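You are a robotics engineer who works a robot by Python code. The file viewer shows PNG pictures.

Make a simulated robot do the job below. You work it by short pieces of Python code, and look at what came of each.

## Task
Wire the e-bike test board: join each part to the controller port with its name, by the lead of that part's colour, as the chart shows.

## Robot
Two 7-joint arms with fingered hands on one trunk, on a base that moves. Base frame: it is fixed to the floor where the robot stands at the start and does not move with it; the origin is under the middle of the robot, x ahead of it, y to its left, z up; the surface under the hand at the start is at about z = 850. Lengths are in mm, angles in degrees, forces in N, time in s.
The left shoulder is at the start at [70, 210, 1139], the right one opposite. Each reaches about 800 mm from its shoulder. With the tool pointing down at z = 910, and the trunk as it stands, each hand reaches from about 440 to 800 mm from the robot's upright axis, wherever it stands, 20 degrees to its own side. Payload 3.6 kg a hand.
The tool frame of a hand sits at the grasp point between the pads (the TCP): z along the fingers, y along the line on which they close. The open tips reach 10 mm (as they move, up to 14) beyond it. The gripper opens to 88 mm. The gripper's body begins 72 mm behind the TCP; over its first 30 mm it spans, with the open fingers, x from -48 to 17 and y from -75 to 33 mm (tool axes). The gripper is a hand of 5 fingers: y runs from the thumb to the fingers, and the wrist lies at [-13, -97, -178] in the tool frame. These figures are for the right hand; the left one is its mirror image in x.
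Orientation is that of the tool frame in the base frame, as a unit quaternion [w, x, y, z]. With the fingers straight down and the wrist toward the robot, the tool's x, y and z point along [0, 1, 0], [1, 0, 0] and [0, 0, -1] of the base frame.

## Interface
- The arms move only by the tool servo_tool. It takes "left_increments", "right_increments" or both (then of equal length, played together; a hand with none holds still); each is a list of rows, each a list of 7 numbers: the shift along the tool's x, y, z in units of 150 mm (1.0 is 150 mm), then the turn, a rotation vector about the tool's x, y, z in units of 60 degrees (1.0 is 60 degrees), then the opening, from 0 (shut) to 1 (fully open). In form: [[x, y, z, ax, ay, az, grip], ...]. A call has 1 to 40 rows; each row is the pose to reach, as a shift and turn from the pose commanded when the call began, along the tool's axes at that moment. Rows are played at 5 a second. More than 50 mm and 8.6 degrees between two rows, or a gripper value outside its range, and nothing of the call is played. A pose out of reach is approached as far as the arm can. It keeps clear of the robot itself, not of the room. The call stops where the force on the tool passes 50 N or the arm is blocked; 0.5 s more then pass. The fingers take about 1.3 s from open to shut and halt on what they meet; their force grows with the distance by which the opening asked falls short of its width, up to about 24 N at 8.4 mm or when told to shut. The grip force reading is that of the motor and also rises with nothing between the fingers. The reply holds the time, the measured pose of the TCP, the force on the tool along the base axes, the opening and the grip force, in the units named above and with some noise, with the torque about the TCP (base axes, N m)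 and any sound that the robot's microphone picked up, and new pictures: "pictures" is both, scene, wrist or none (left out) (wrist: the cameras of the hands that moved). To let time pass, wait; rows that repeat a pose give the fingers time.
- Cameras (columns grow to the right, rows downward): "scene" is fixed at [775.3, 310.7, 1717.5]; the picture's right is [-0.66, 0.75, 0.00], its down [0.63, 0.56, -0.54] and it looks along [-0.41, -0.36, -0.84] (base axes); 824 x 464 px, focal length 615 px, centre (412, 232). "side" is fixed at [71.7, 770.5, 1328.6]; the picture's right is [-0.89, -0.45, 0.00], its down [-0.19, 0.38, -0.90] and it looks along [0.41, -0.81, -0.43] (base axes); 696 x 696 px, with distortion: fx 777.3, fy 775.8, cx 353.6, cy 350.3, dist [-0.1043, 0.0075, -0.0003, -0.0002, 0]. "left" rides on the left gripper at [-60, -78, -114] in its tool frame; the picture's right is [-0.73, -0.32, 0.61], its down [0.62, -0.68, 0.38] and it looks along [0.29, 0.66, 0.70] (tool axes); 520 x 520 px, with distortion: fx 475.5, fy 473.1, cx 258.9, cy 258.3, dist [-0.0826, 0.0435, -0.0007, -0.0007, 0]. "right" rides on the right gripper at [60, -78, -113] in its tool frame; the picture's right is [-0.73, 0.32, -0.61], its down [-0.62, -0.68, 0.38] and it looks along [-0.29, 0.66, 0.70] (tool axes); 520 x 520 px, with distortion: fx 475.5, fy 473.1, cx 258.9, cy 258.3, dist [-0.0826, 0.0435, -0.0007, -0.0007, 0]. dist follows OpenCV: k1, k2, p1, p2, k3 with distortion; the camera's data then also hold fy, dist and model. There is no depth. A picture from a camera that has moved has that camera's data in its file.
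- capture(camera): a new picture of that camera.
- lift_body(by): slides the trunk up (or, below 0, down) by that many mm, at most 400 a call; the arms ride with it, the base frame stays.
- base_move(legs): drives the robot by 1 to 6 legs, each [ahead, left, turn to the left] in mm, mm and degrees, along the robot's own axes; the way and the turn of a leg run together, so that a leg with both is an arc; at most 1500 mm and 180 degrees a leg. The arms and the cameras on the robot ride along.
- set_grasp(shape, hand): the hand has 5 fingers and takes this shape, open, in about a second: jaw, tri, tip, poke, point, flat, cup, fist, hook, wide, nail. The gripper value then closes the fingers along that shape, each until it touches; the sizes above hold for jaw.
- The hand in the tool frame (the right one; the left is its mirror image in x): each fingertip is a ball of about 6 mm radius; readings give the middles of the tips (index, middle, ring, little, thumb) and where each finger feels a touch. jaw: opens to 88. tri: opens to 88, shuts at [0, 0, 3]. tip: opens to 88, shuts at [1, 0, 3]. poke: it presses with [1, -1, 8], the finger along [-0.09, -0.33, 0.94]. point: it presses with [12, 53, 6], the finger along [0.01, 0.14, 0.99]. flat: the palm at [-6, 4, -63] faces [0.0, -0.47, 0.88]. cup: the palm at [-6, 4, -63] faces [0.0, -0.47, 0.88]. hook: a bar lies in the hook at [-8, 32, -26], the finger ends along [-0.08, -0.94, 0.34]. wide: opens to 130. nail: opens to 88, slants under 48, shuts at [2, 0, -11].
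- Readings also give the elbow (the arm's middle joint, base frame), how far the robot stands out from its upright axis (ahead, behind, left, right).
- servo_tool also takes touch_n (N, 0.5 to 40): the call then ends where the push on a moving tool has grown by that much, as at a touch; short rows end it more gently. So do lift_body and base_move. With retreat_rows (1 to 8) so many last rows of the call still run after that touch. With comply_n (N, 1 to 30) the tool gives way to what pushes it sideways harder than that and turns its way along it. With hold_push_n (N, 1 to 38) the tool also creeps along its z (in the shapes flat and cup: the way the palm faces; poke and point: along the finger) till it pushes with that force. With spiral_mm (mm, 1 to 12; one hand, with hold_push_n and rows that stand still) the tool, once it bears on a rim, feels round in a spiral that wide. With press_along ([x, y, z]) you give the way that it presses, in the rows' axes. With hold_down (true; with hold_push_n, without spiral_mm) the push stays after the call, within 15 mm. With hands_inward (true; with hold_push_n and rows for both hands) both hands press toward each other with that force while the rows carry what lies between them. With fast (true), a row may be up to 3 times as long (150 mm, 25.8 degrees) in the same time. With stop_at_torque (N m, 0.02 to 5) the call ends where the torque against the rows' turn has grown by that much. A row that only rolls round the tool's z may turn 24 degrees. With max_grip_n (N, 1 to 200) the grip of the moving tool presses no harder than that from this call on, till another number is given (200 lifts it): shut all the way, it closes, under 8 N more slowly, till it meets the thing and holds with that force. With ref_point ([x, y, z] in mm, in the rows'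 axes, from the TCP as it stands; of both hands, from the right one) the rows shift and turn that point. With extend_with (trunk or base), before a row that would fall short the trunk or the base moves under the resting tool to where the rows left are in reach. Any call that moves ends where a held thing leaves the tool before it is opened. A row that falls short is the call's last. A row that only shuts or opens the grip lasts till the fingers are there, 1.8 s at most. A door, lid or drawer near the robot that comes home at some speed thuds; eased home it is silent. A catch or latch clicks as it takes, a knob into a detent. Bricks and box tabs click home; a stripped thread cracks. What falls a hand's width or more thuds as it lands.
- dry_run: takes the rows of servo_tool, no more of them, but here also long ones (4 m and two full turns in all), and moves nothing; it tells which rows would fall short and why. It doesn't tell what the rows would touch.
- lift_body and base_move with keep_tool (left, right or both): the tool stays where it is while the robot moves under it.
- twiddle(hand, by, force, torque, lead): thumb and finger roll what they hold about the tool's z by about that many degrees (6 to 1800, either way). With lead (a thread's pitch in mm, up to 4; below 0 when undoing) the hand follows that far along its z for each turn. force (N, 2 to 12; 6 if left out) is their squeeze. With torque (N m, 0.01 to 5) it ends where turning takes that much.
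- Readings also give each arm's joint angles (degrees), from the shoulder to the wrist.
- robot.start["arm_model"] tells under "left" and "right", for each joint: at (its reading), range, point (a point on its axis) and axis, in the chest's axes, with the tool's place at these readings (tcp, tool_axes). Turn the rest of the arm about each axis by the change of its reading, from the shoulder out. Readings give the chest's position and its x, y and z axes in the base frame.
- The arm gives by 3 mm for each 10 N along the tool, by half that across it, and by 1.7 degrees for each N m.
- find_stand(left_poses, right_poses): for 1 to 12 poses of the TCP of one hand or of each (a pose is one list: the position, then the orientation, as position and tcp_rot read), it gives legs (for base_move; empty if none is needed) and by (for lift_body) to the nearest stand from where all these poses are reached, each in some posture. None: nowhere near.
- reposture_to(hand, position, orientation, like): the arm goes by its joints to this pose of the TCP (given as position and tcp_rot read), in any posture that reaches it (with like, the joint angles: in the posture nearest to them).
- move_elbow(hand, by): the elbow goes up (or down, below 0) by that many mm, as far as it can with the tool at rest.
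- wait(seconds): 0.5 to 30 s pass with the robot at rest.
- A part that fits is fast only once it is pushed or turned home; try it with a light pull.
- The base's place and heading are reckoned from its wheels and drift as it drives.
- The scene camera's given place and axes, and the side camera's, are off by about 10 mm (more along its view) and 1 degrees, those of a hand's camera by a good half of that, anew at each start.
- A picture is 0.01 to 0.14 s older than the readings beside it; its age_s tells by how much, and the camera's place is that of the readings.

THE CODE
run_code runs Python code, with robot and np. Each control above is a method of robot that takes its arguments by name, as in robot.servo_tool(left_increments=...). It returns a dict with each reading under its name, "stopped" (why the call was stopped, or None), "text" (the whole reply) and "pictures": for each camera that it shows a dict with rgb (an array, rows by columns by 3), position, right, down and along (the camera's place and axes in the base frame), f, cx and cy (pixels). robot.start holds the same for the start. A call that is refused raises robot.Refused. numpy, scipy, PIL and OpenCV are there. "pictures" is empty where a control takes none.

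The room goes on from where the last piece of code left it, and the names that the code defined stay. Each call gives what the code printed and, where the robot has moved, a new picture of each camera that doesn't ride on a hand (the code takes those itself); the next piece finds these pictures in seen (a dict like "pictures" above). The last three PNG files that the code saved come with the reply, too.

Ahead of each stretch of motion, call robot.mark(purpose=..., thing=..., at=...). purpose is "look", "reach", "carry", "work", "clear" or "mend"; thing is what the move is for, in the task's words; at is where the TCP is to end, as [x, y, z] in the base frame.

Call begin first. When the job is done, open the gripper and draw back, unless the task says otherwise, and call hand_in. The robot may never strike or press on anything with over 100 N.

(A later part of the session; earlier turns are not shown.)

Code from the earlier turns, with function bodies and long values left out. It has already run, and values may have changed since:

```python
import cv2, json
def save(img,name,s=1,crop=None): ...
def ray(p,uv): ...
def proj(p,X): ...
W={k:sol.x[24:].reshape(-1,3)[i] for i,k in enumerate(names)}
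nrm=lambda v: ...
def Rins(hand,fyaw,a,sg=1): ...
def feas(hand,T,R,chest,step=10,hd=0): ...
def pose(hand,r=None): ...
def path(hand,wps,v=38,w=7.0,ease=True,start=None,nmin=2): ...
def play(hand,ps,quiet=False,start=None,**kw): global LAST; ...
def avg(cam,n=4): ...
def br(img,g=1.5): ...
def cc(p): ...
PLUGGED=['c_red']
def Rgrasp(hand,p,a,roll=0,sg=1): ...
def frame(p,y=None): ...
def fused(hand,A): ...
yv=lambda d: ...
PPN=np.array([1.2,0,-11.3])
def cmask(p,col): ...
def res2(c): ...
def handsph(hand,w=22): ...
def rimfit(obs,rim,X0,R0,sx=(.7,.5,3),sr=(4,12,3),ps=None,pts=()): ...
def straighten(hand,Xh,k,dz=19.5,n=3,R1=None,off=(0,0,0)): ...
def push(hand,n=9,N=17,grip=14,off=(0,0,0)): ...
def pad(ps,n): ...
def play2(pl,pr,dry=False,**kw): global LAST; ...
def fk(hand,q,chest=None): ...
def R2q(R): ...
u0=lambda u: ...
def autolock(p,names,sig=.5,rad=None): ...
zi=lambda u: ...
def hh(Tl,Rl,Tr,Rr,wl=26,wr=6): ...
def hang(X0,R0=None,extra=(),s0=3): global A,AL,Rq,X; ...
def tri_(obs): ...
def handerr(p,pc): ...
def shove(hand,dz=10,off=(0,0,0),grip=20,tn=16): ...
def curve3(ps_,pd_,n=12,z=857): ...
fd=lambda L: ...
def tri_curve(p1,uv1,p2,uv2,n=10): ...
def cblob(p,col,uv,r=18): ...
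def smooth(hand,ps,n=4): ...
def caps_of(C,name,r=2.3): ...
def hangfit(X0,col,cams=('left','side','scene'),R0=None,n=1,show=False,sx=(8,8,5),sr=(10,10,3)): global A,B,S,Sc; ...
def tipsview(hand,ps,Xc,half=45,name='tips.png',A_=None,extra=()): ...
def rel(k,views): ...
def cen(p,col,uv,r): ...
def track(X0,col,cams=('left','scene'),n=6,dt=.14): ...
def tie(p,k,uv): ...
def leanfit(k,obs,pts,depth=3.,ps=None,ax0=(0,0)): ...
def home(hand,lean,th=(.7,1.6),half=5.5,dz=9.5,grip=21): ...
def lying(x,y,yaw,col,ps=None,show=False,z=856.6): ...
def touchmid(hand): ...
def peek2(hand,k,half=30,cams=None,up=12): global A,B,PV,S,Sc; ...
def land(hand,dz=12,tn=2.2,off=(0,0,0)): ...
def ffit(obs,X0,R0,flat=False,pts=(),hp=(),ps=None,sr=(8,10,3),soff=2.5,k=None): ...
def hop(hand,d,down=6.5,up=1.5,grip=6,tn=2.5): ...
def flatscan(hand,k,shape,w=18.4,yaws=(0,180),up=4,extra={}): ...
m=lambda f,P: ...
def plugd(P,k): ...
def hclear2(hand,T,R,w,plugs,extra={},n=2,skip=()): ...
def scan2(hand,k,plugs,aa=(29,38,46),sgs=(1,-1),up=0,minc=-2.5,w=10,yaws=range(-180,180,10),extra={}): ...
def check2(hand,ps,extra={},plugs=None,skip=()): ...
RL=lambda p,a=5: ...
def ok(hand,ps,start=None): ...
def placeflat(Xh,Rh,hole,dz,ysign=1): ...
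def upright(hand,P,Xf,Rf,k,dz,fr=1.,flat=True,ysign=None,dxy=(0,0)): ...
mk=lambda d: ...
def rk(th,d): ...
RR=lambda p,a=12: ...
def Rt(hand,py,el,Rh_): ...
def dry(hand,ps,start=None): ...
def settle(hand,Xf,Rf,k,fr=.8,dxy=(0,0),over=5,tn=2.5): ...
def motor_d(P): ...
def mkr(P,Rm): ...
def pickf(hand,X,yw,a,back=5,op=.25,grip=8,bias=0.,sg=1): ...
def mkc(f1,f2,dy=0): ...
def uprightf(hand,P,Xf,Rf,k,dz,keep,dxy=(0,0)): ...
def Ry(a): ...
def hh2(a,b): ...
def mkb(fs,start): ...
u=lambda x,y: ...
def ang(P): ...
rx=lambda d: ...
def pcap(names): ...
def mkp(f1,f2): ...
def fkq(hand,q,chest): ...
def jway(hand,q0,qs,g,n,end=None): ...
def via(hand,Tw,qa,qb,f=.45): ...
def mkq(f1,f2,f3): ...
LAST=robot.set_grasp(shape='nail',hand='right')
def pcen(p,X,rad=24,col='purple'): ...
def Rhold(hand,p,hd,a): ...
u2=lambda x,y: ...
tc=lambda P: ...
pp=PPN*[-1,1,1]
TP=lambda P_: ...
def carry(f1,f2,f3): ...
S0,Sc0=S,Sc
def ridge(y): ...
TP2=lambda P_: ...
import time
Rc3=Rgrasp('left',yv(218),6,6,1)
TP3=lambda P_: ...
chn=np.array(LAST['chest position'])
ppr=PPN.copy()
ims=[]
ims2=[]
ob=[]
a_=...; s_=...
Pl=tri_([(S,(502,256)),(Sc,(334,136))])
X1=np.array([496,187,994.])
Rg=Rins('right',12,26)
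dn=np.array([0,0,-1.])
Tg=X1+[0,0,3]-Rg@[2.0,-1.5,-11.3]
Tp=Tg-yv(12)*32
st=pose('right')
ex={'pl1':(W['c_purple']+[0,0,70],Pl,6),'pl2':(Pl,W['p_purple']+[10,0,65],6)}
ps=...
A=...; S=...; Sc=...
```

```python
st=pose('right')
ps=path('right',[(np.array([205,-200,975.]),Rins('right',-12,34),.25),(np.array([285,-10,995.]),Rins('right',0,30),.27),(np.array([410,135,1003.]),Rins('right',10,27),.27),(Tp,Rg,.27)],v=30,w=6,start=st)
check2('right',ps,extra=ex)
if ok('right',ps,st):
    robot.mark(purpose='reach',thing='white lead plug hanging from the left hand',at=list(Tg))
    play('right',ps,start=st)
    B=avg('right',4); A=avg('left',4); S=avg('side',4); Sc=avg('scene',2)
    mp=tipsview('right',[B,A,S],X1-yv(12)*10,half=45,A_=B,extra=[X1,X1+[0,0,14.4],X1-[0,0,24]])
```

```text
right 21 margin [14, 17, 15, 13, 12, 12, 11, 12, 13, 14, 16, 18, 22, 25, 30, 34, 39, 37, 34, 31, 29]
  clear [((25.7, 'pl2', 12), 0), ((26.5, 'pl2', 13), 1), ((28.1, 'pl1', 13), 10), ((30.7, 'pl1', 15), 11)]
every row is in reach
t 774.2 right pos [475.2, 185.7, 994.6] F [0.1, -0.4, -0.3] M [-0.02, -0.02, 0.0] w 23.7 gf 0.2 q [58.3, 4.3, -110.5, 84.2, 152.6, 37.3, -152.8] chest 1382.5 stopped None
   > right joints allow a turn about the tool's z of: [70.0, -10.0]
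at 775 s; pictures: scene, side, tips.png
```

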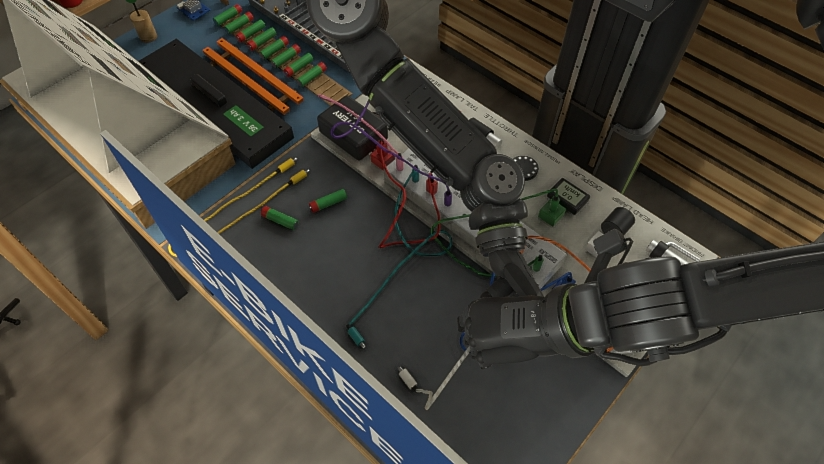

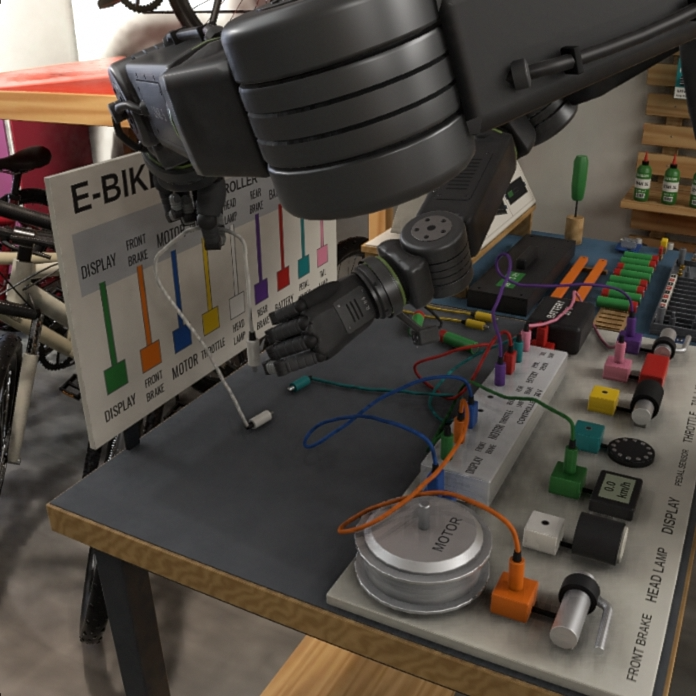

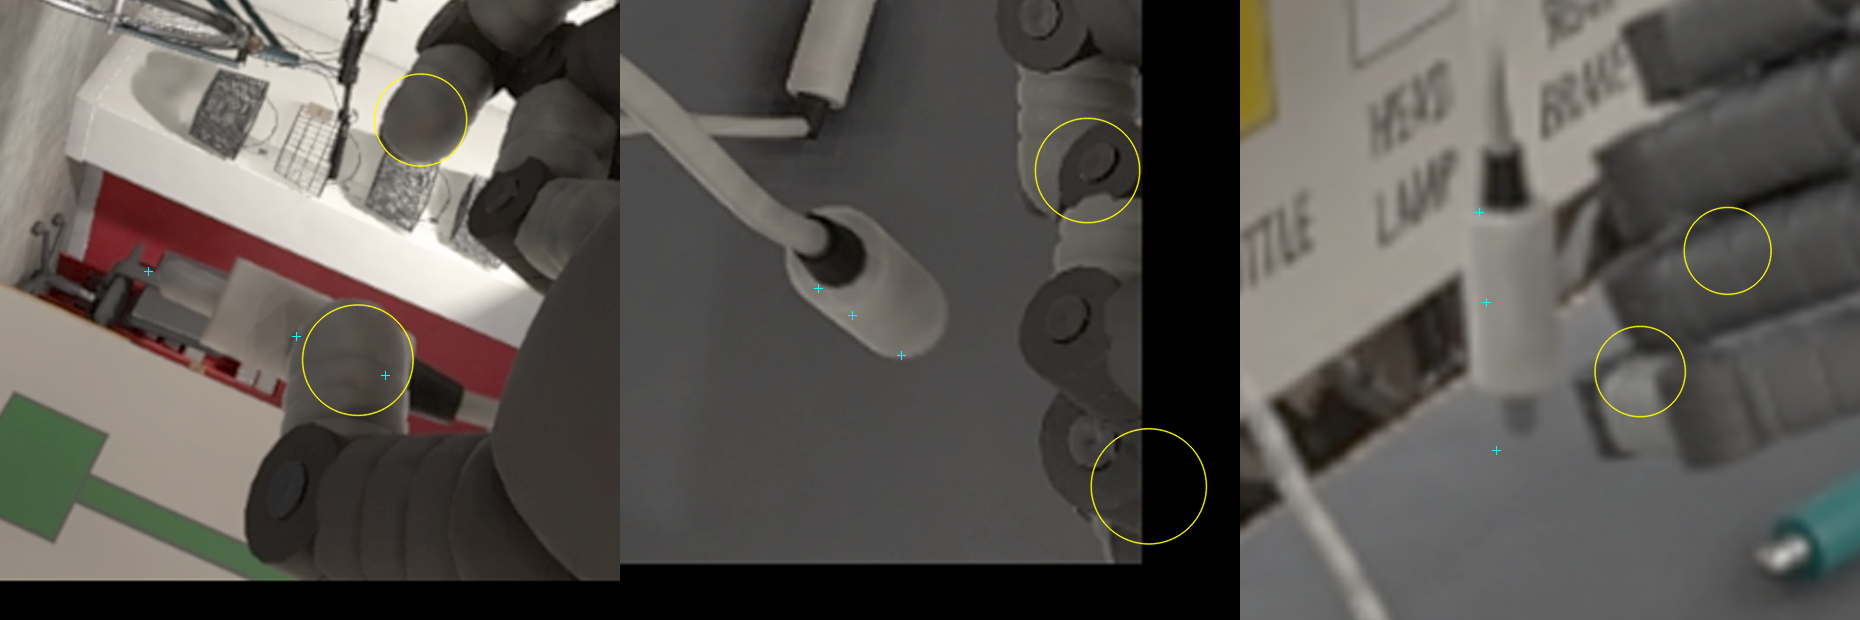

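```python
R0=frame(dn,np.array([0,1.,0]))
obs=[(B,'b',[mp[0](*x) for x in[(240,260),(280,277),(322,296),(206,340),(245,360),(280,376),(220,298),(414,345)]]),
     (B,'p',[mp[0](*x) for x in[(190,256),(225,271),(175,293),(205,309),(156,268)]]),
     (S,'b',[mp[2](*x) for x in[(1467,240),(1470,300),(1473,365),(1552,230),(1557,300),(1561,360),(1517,396)]])]
Xf,Rf,off=ffit(obs,X1+[-3,-2,0],R0,False,pts=[(S,mp[2](1521,437),24,.6),(S,mp[2](1508,208),-14.4,.7)],ps=[B,S,A],sr=(4,4,3),soff=1.5)
T_,R_=fused('right',B); print(Xf,'in hand',(R_.T@(Xf-off-T_)).round(1))
print('left+side',tri_([(S,mp[2](1508,208)),(A,mp[1](837,255))]).round(1),'right+left',tri_([(B,mp[0](400,372)),(A,mp[1](837,255))]).round(1),'fit rear',(Xf-14.4*Rf[:,2]).round(1))
```

```text
ffit [-0.1 -0.5  1.8 -3.3  2.5 -0.   0.1 -0.3 -0.2] res [-0.4 -1.7  0.2  0.5  0.  -1.5 -1.  -0.5 -0.5  1.7 -0.3 -0.3  3.1 -1.1 -0.7 -0.2 -0.7 -0.5 -0.4 -0.   0.4  1.  -0.4 -2.4] axis [-0.04  0.06 -1.  ]
[492.87 184.51 995.75] in hand [-8.9 -5.1 15.2]
left+side [ 494.4  182.4 1007.5] right+left [ 492.7  184.3 1010.1] fit rear [ 493.5  183.7 1010.1]
at 775 s; pictures: fit.png
```

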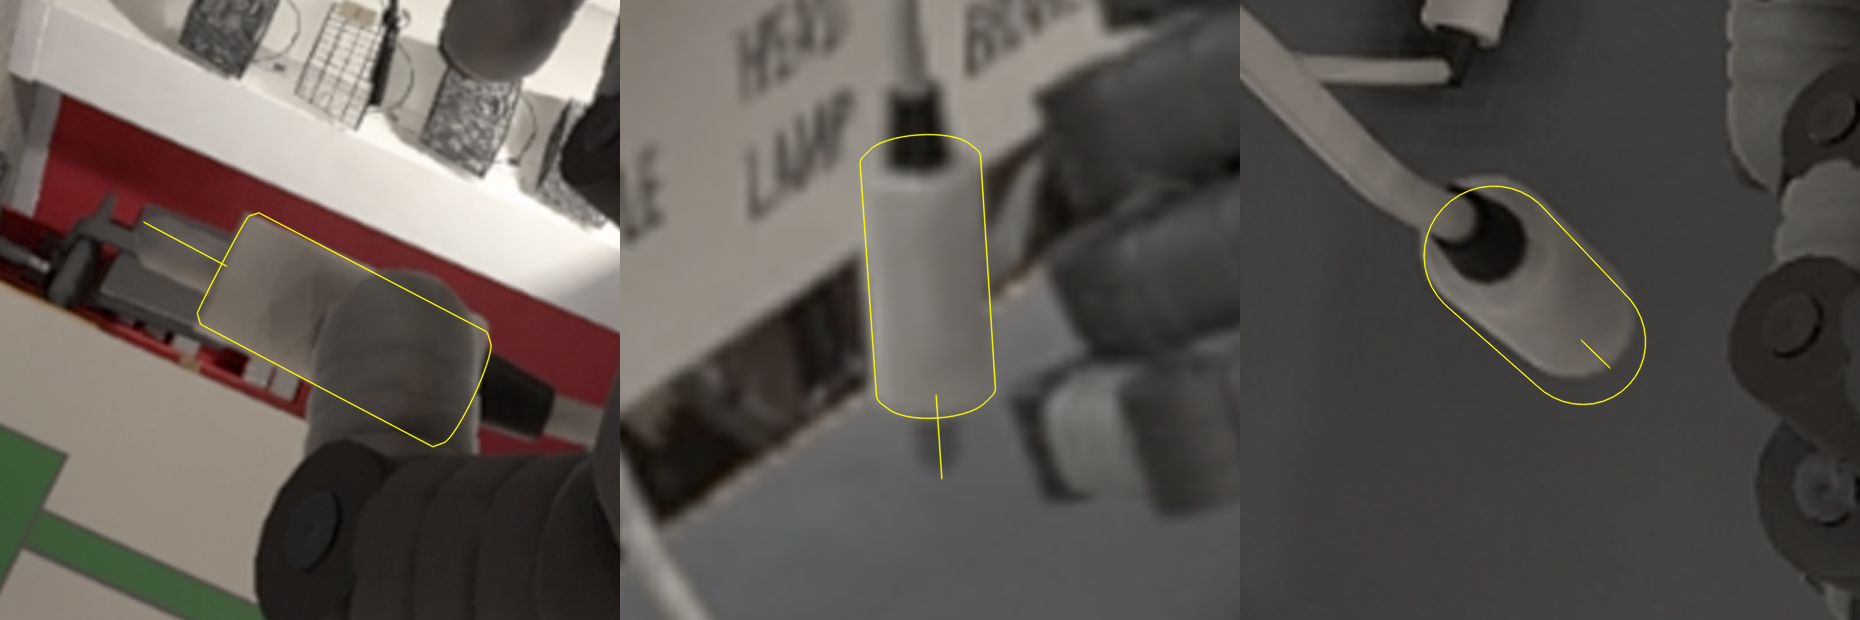

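```python
X1=np.array([493.1,184.2,995.7]); Tg=X1+[0,0,3.5]-Rg@[2.0,-1.2,-11.2]
st=fused('right',B)
ps=path('right',[(Tg,Rg,.27)],v=8,w=4,start=st)
if ok('right',ps,st):
    play('right',ps,start=st)
    B=avg('right',4); A=avg('left',4); S=avg('side',4)
    mp=tipsview('right',[B,A,S],X1,half=32,A_=B,extra=[X1,X1+[0,0,14.4],X1-[0,0,24]])
    T_,R_=fused('right',B); print(LAST['right_fingertips'],(R_.T@(X1+[0,0,3.5]-T_)).round(1))
```

```text
every row is in reach
t 779.3 right pos [503.5, 187.3, 997.2] F [0.0, -0.4, -0.2] M [0.0, 0.01, 0.0] w 23.7 gf 0.0 q [59.2, 3.3, -109.2, 78.5, 151.4, 32.4, -150.5] chest 1382.5 stopped None
   > right joints allow a turn about the tool's z of: [70.0, -10.0]
[[2.3, 18.2, -11.1], [-7.7, -3.1, -39.1], [-21.3, -7.0, -46.6], [-30.5, -7.5, -51.9], [0.3, -17.6, -12.3]] [  2.8  -1.2 -10.1]
at 780 s; pictures: scene, side, tips.png
```

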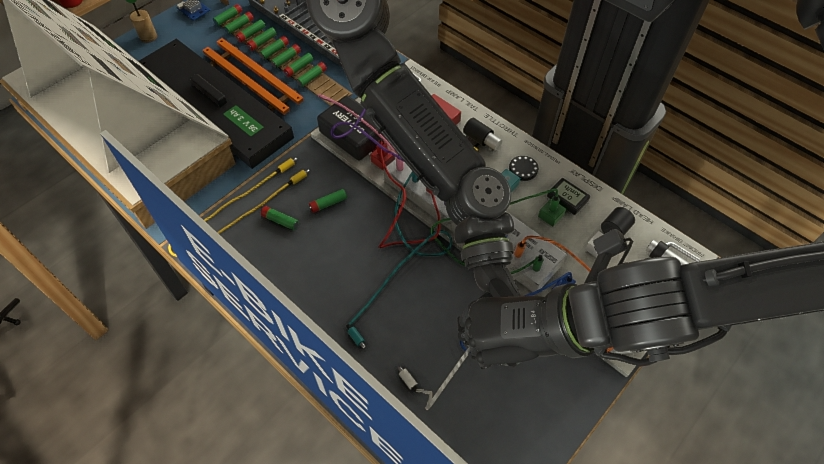

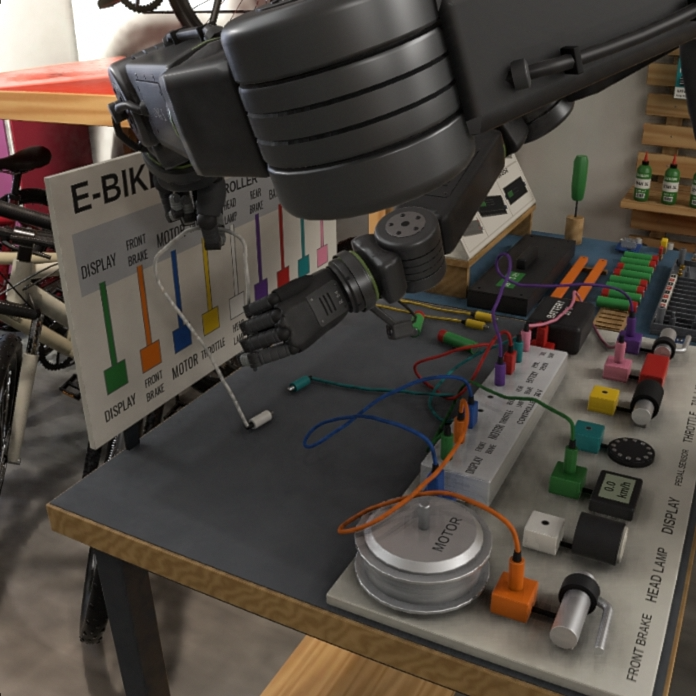

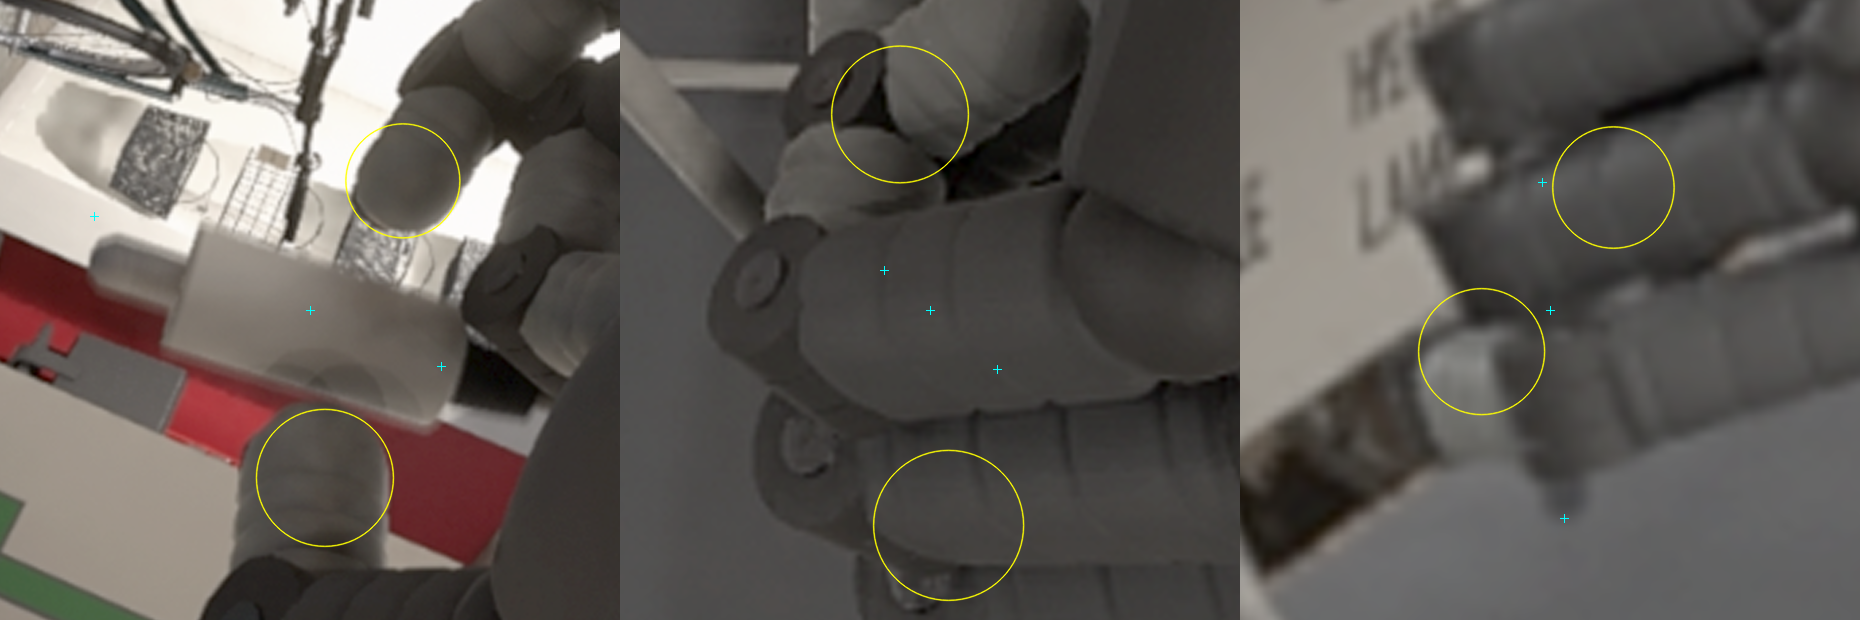

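```python
T_,R_=pose('right'); o=yv(12)*1.3-R_[:,1]*.8
play('right',[(T_+o,R_,.25),(T_+o,R_,0),(T_+o,R_,0)],max_grip_n=6)
print(LAST['right_fingertips'])
B=avg('right',3); A=avg('left',1); S=avg('side',3)
mp=tipsview('right',[B,S],X1,half=32,A_=B,extra=[X1,X1+[0,0,14.4],X1-[0,0,24]])
```

```text
t 783.6 right pos [504.4, 187.3, 995.9] F [-0.1, 0.4, 0.5] M [0.0, -0.02, 0.03] w 7.4 gf 6.4 q [59.3, 3.4, -109.2, 78.5, 151.5, 32.2, -150.5] chest 1382.5 stopped None
   > left_mean force: [0.05, -0.21, -0.35]
   > right_mean force: [-0.03, 0.07, 0.12]
   > right_touch: [[3.2, 5.6, -10.1], -, -, -, [2.3, -8.1, -10.9]]
   > right joints allow a turn about the tool's z of: [70.0, -10.0]
[[3.3, 8.0, -9.8], [-6.8, -3.1, -46.8], [-20.9, -6.5, -51.2], [-30.1, -6.9, -56.4], [2.1, -13.3, -12.1]]
at 784 s; pictures: scene, side, tips.png
```

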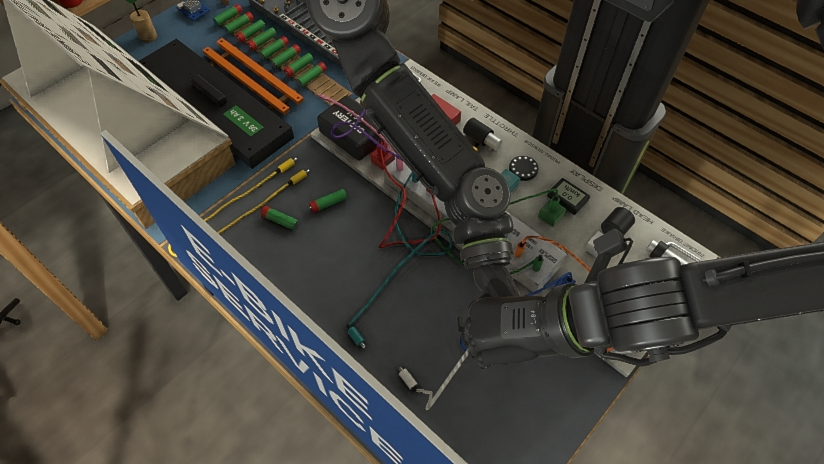

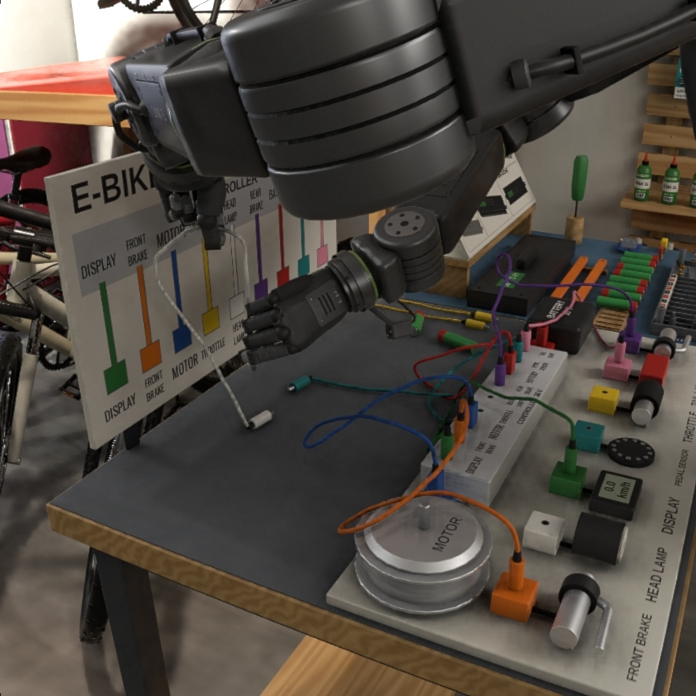

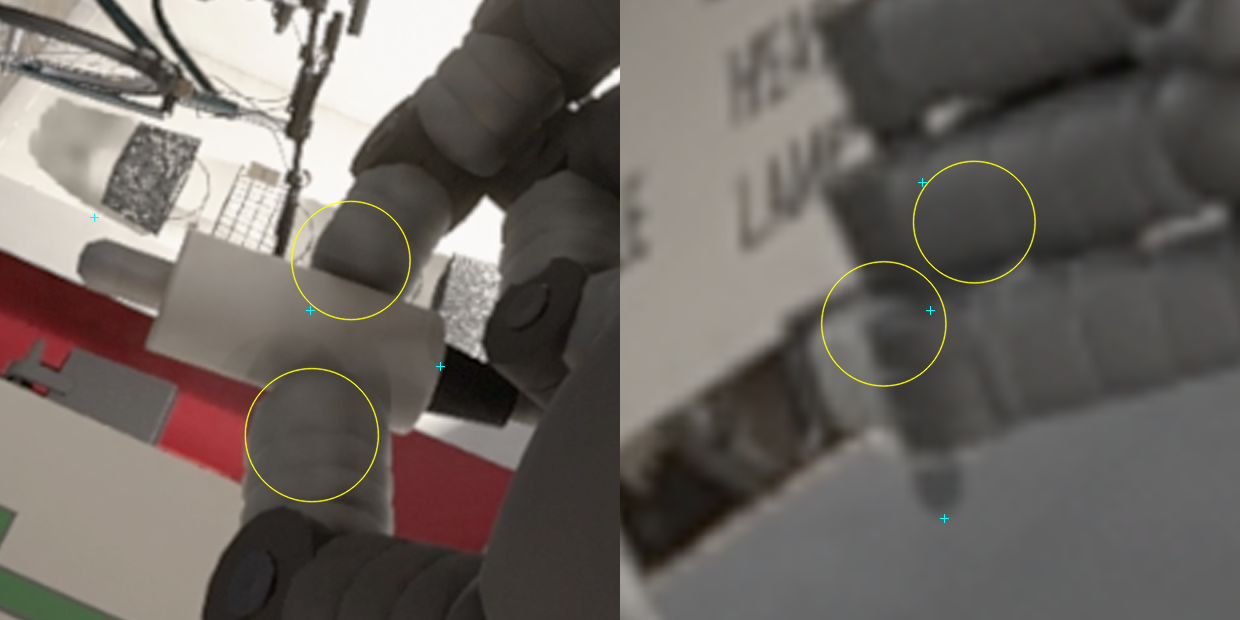

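```python
for i in range(6):
    r=robot.capture(camera='right'); print(r.get('time'),r.get('right_touch'),r.get('right_gripper_width'),np.array(r['right_fingertips'])[[0,4]].tolist() if 'right_fingertips' in r else None)
B=avg('right',2); mp=tipsview('right',[B],X1,half=32,A_=B)
```

```text
None None None None
None None None None
None None None None
None None None None
None None None None
None None None None
at 786 s; pictures: tips.png
```

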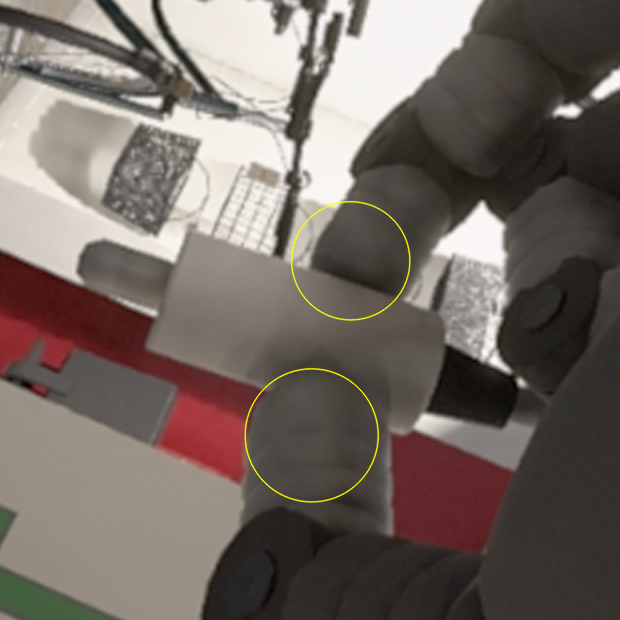

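```python
Tr,Rr_=pose('right'); Tl,Rl_=pose('left')
pr=path('right',[(Tr+[-35,-55,-8],Rins('right',5,26),0)],v=9,w=4)
pl=path('left',[(Tl+[-2,25,-30],Rl_,0),(Tl+[-8,32,-80],Rl_,0)],v=12,w=4)
n=max(len(pl),len(pr)); pl=pad(pl,n); Te=pl[-1][0]
pl+=[(Te,Rl_,.25),(Te,Rl_,.5),(Te+[0,0,3],Rl_,.68),(Te+[0,3,12],Rl_,.68),(Te+[0,8,30],Rl_,.68),(Te+[0,12,48],Rl_,.68),(Te+[0,14,55],Rl_,.68)]
if ok('right',pr) and ok('left',pl):
    robot.mark(purpose='carry',thing='white lead plug to the head lamp port',at=list(W['c_white']+[10,-5,40]))
    play2(pl,pr); print(LAST['right_fingertips'])
    B=avg('right',2); A=avg('left',2); S=avg('side',3); Sc=avg('scene',3); save(np.hstack([br(A['rgb']),br(B['rgb'])]),'a.png',1.5)
```

```text
every row is in reach
every row is in reach
t 793.2 left pos [512.3, 234.3, 1079.7] F [0.1, 0.6, -1.2] M [0.01, 0.02, 0.01] w 59.5 gf 0.0 q [52.5, 63.2, -65.9, 97.9, 98.1, -45.2, -30.1] chest 1382.5 stopped None
   > right_touch: [[2.2, 4.0, -11.1], -, -, -, [2.0, -8.7, -11.8]]
   > left joints allow a turn about the tool's z of: [70.0, -80.0]
   > right joints allow a turn about the tool's z of: [90.0, -10.0]
t 793.2 right pos [471.4, 131.7, 988.4] F [0.2, -0.9, 0.4] M [0.0, -0.01, 0.01] w 7.4 gf 6.0 q [56.7, 11.5, -110.9, 92.2, 150.7, 45.7, -152.1] chest 1382.5 stopped None
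   > right_touch: [[2.2, 4.0, -11.1], -, -, -, [2.0, -8.7, -11.8]]
   > left joints allow a turn about the tool's z of: [70.0, -80.0]
   > right joints allow a turn about the tool's z of: [90.0, -10.0]
[[3.3, 8.0, -9.8], [-6.7, -2.4, -48.6], [-21.3, -3.0, -55.5], [-30.9, -5.4, -60.1], [2.1, -13.3, -12.1]]
at 794 s; pictures: scene, side, a.png
```

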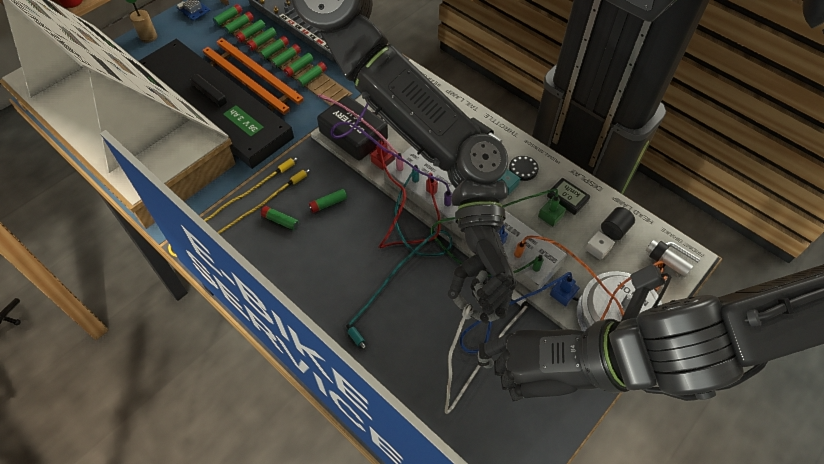

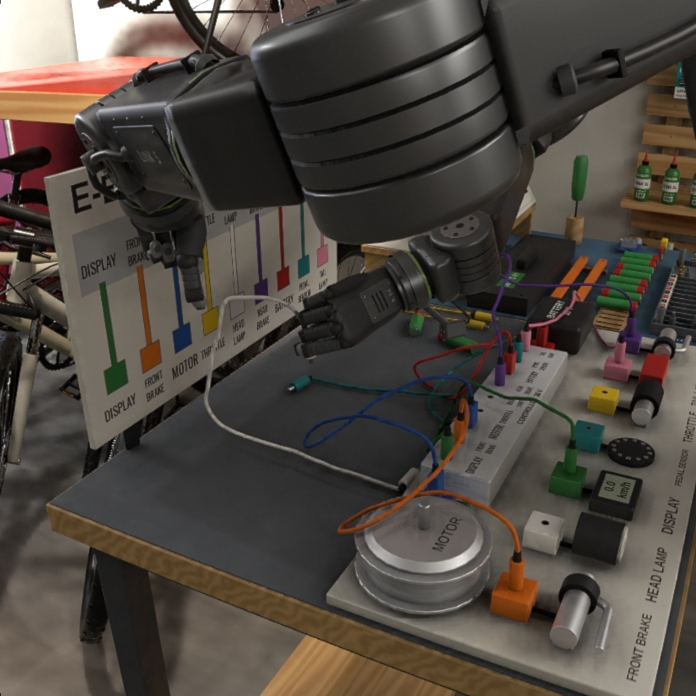

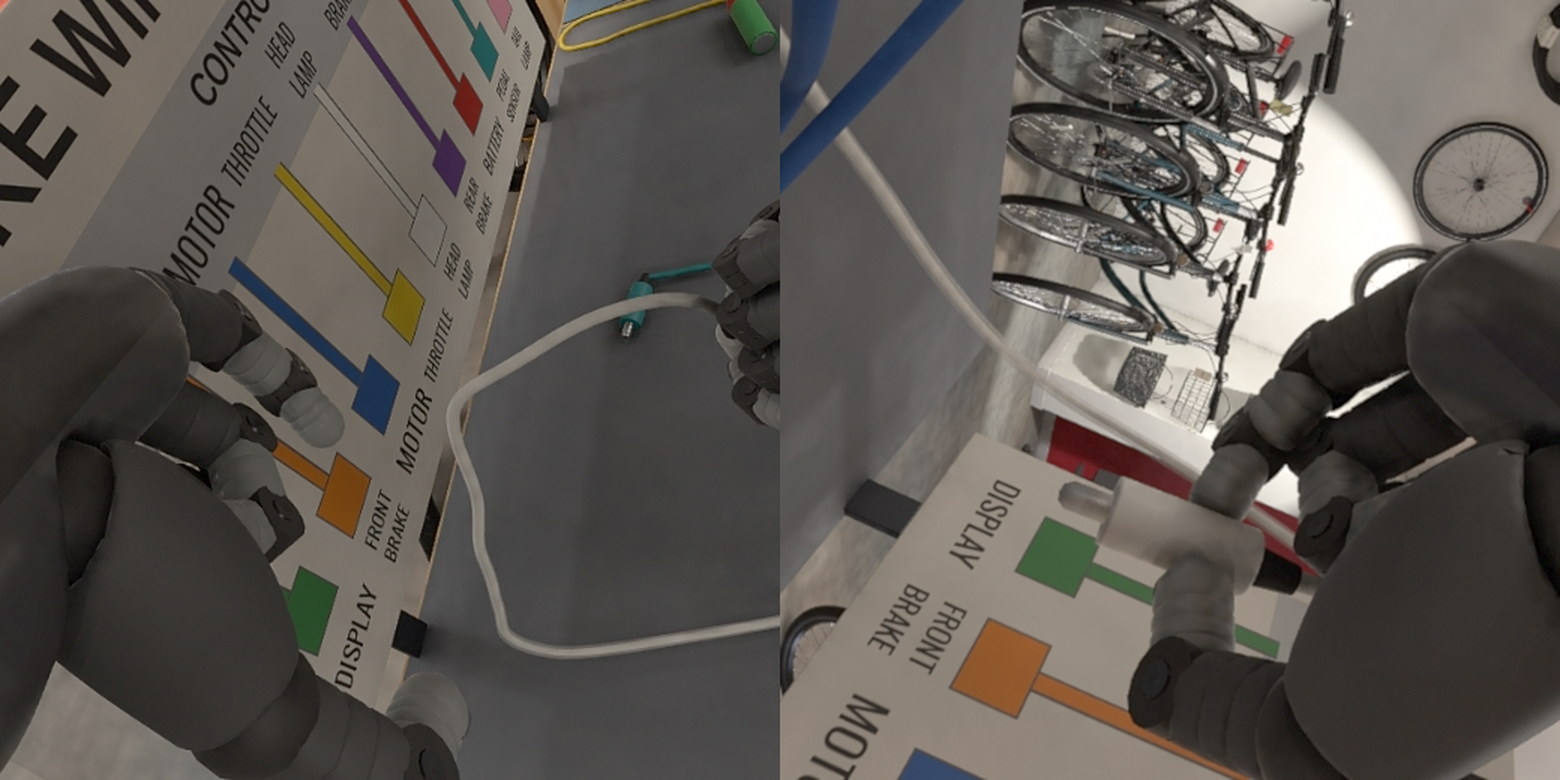

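```python
chn=np.array(LAST['chest position'])
for Pp in ([500,190,1200],[500,190,1330],[480,160,1330],[450,150,1330]):
  for dzc in (0,100):
    print(Pp,dzc,[(hd,pt,int(feas('right',np.array(Pp)-Rins('right',hd,pt)@ppr,Rins('right',hd,pt),chn+[0,0,dzc],15)[0])) for hd in (0,20,40) for pt in (10,26)])
for Pp in ([530,190,930],[500,190,960]):
  for dzc in (0,100): print('left',Pp,dzc,[(hd,int(feas('left',np.array(Pp)-Rins('left',hd,26)@pp,Rins('left',hd,26),chn+[0,0,dzc],15)[0])) for hd in (-45,-30,-15,0,15)])
S=avg('side',4); Sc=avg('scene',4); B=avg('right',3)
a=cv2.resize(br(Sc['rgb'],1.5)[270:430,430:590],None,fx=5,fy=5,interpolation=cv2.INTER_CUBIC); b=cv2.resize(br(S['rgb'],1.5)[370:530,290:490],None,fx=5,fy=5,interpolation=cv2.INTER_CUBIC)
save(np.hstack([a,b]),'z.png')
T_,R_=fused('right',B); mp=tipsview('right',[B,S],T_+R_@[5.5,-2,-9.5],half=32,A_=B)
```

```text
[500, 190, 1200] 0 [(0, 10, 24), (0, 26, 22), (20, 10, 35), (20, 26, 34), (40, 10, 39), (40, 26, 36)]
[500, 190, 1200] 100 [(0, 10, 25), (0, 26, 26), (20, 10, 33), (20, 26, 32), (40, 10, 35), (40, 26, 34)]
[500, 190, 1330] 0 [(0, 10, 19), (0, 26, 24), (20, 10, 35), (20, 26, 34), (40, 10, 40), (40, 26, 37)]
[500, 190, 1330] 100 [(0, 10, 23), (0, 26, 23), (20, 10, 35), (20, 26, 34), (40, 10, 39), (40, 26, 37)]
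[480, 160, 1330] 0 [(0, 10, 18), (0, 26, 27), (20, 10, 27), (20, 26, 32), (40, 10, 35), (40, 26, 40)]
[480, 160, 1330] 100 [(0, 10, 23), (0, 26, 23), (20, 10, 31), (20, 26, 33), (40, 10, 39), (40, 26, 41)]
[450, 150, 1330] 0 [(0, 10, 14), (0, 26, 24), (20, 10, 20), (20, 26, 25), (40, 10, 27), (40, 26, 32)]
[450, 150, 1330] 100 [(0, 10, 20), (0, 26, 17), (20, 10, 24), (20, 26, 26), (40, 10, 31), (40, 26, 33)]
left [530, 190, 930] 0 [(-45, 13), (-30, 35), (-15, 52), (0, 52), (15, 52)]
left [530, 190, 930] 100 [(-45, -99), (-30, -99), (-15, 29), (0, 46), (15, 52)]
left [500, 190, 960] 0 [(-45, 24), (-30, 42), (-15, 54), (0, 49), (15, 44)]
left [500, 190, 960] 100 [(-45, -99), (-30, 27), (-15, 46), (0, 54), (15, 54)]
at 796 s; pictures: z.png, tips.png
```

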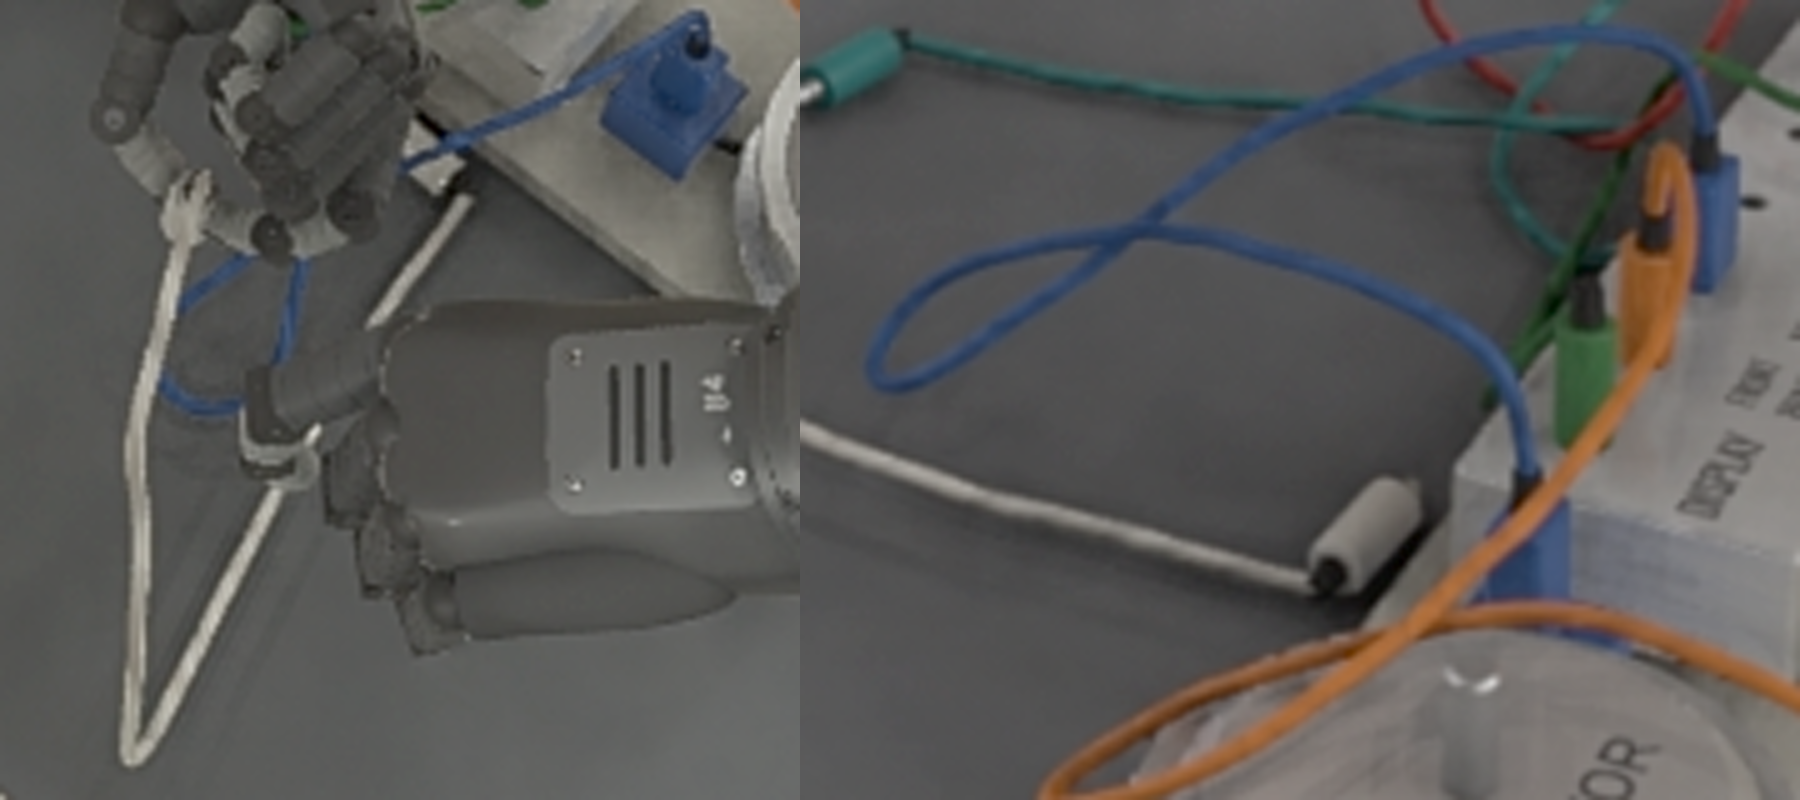

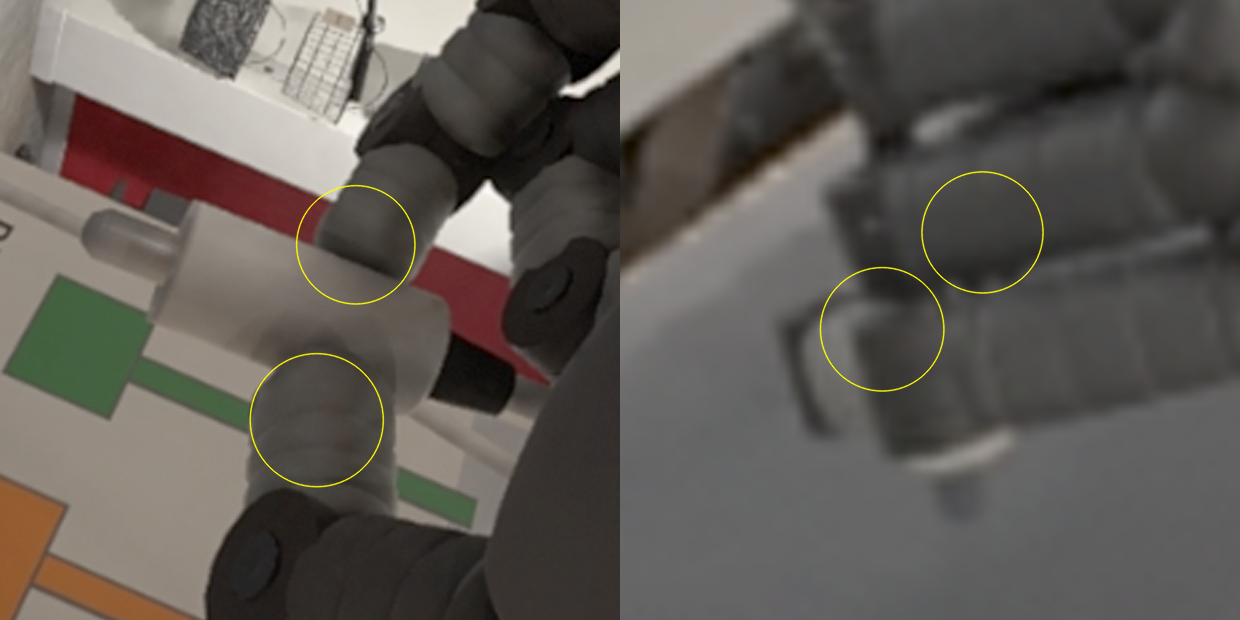

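```python
ms=lambda x,y:(430+(x+.5)/5-.5,270+(y+.5)/5-.5); md=lambda x,y:(290+(x-800+.5)/5-.5,370+(y+.5)/5-.5)
cs=np.array([ms(*x) for x in[(468,200),(420,262),(372,325),(278,490),(200,630),(135,760)]])
cd=np.array([md(*x) for x in[(1310,583),(1150,540),(1000,498),(900,462),(805,430)]]+[(260,443),(230,430),(210,412)])
def tcurve(pa,ca,pb,cb):
    cbd=np.array([cb[i]+(cb[i+1]-cb[i])*f for i in range(len(cb)-1) for f in np.linspace(0,1,25)]); out=[]
    for uv in ca:
        o,d=ray(cc(pa),uv); zs=np.arange(850,1100,.5); Pz=o+np.outer((zs-o[2])/d[2],d); q=proj(cc(pb),Pz)
        D_=np.linalg.norm(q[:,None]-cbd[None],axis=2).min(1); out.append(np.r_[Pz[D_.argmin()],D_.min()])
    return np.array(out)
LEG=tcurve(Sc,cs,S,cd); print(LEG.round(1))
print('w2',lying(345,158,260,'white'))
print('orange tip',tri_([(S,(340,529)),(Sc,(610,350))]).round(), 'blue tip',tri_([(S,(305,446)),(Sc,(472,352))]).round())
```

```text
[[346.2 158.9 858.    0.1]
 [373.5 160.9 859.    0.1]
 [400.3 163.1 860.    0.3]
 [465.4 177.2 874.5   0.3]
 [517.9 189.6 893.    0.3]
 [560.6 201.2 906.5  13.6]]
autofit [  0.12  -1.23   3.99 -10.04  -0.13   0.1 ] n [8, 7] medres 0.55 X [343.09 154.29 856.48] axis [ 0. -1.  0.] tip [343.11 130.29 856.54]
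w2 (array([343.09, 154.29, 856.48]), np.float64(-89.95818505625554))
orange tip [334. 295. 901.] blue tip [457. 147. 869.]
at 796 s; pictures: none, as the robot has not moved
```

```python
ARCH=tcurve(Sc,np.array([ms(*x) for x in[(185,230),(160,340),(137,450),(138,600),(135,760)]]),S,np.array([(300,314),(270,299),(240,296),(226,302),(219,345),(207,395),(210,412),(230,430)],float)); print(ARCH.round())
cs1=[(501,228),(494,275),(489,315),(485,345),(474,353),(461,345),(463,330),(490,314),(530,296),(568,275)]
cd1=[(471,398),(462,379),(430,377),(390,393),(345,424),(312,446),(304,441),(320,425),(350,416),(400,423),(430,440),(436,468)]
Scb,Sb=Sc0,S0
blue=np.array([[294,64,935],[310,70,952],[345,85,942],[400,118,903],[440,157,875],[458,147,869],[452,125,880],[410,135,900],[350,160,922],[300,183,935],[285,188,925.]])
im=br(S['rgb']).copy(); [cv2.circle(im,tuple(int(round(t)) for t in u_),2,(255,255,0),-1) for u_ in proj(cc(S),blue)]
im2=br(Sc['rgb']).copy(); [cv2.circle(im2,tuple(int(round(t)) for t in u_),2,(255,255,0),-1) for u_ in proj(cc(Sc),blue)]
save(np.hstack([im[330:530,250:520],im2[200:400,400:670]]),'z.png',3)
ex={**caps_of(blue,'bl'),**caps_of(ARCH[:,:3],'ar'),'or':(np.array([334,295,901.]),np.array([290,240,935.]),8)}
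pl_=nrm(LEG[3,:3]-LEG[4,:3]); Xc=LEG[3,:3]+(LEG[4,:3]-LEG[3,:3])*.62; print(Xc,pl_)
ring=np.array([-1.,-2,-18.])
for a in (0,10,20):
    for rl in (-15,-25,-35):
        R_=Rgrasp('left',pl_,a,-rl*0+rl,1); T_=Xc-R_@ring
        print(a,rl,R_[:,2].round(2),hclear2('left',T_,R_,24,PLUGGED,ex,3),int(feas('left',T_,R_,chn,15)[0]))
```

```text
[[ 488.  144. 1036.    0.]
 [ 516.  159. 1042.    0.]
 [ 536.  170. 1026.    0.]
 [ 545.  184.  966.    0.]
 [ 561.  201.  906.   14.]]
[497.94 184.87 885.97] [-0.92 -0.22 -0.32]
0 -15 [ 0.25  0.32 -0.91] [(16.8, 'mat', 3), (20.2, 'ar2', 65), (20.2, 'ar3', 65)] 47
0 -25 [ 0.19  0.48 -0.86] [(6.8, 'ar0', 69), (12.1, 'mat', 3), (18.6, 'ar1', 69)] 38
0 -35 [ 0.13  0.62 -0.77] [(-13.7, 'ar0', 70), (7.9, 'mat', 3), (8.1, 'ar1', 69)] 33
10 -15 [ 0.08  0.28 -0.96] [(9.5, 'ar3', 65), (10.0, 'ar2', 65), (17.0, 'mat', 3)] 43
10 -25 [ 0.03  0.43 -0.9 ] [(3.5, 'ar0', 69), (6.1, 'ar1', 69), (8.3, 'ar2', 68)] 39
10 -35 [-0.03  0.57 -0.82] [(-20.0, 'ar0', 70), (-12.1, 'ar1', 70), (2.0, 'ar2', 69)] 33
20 -15 [-0.08  0.23 -0.97] [(-0.0, 'ar3', 65), (2.4, 'ar2', 66), (17.2, 'mat', 3)] 43
20 -25 [-0.14  0.38 -0.92] [(-4.3, 'ar2', 68), (-2.3, 'ar3', 66), (-0.8, 'ar1', 69)] 39
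20 -35 [-0.2   0.51 -0.84] [(-22.4, 'ar0', 70), (-22.4, 'ar1', 70), (-15.7, 'ar2', 69)] 31
at 796 s; pictures: z.png
```

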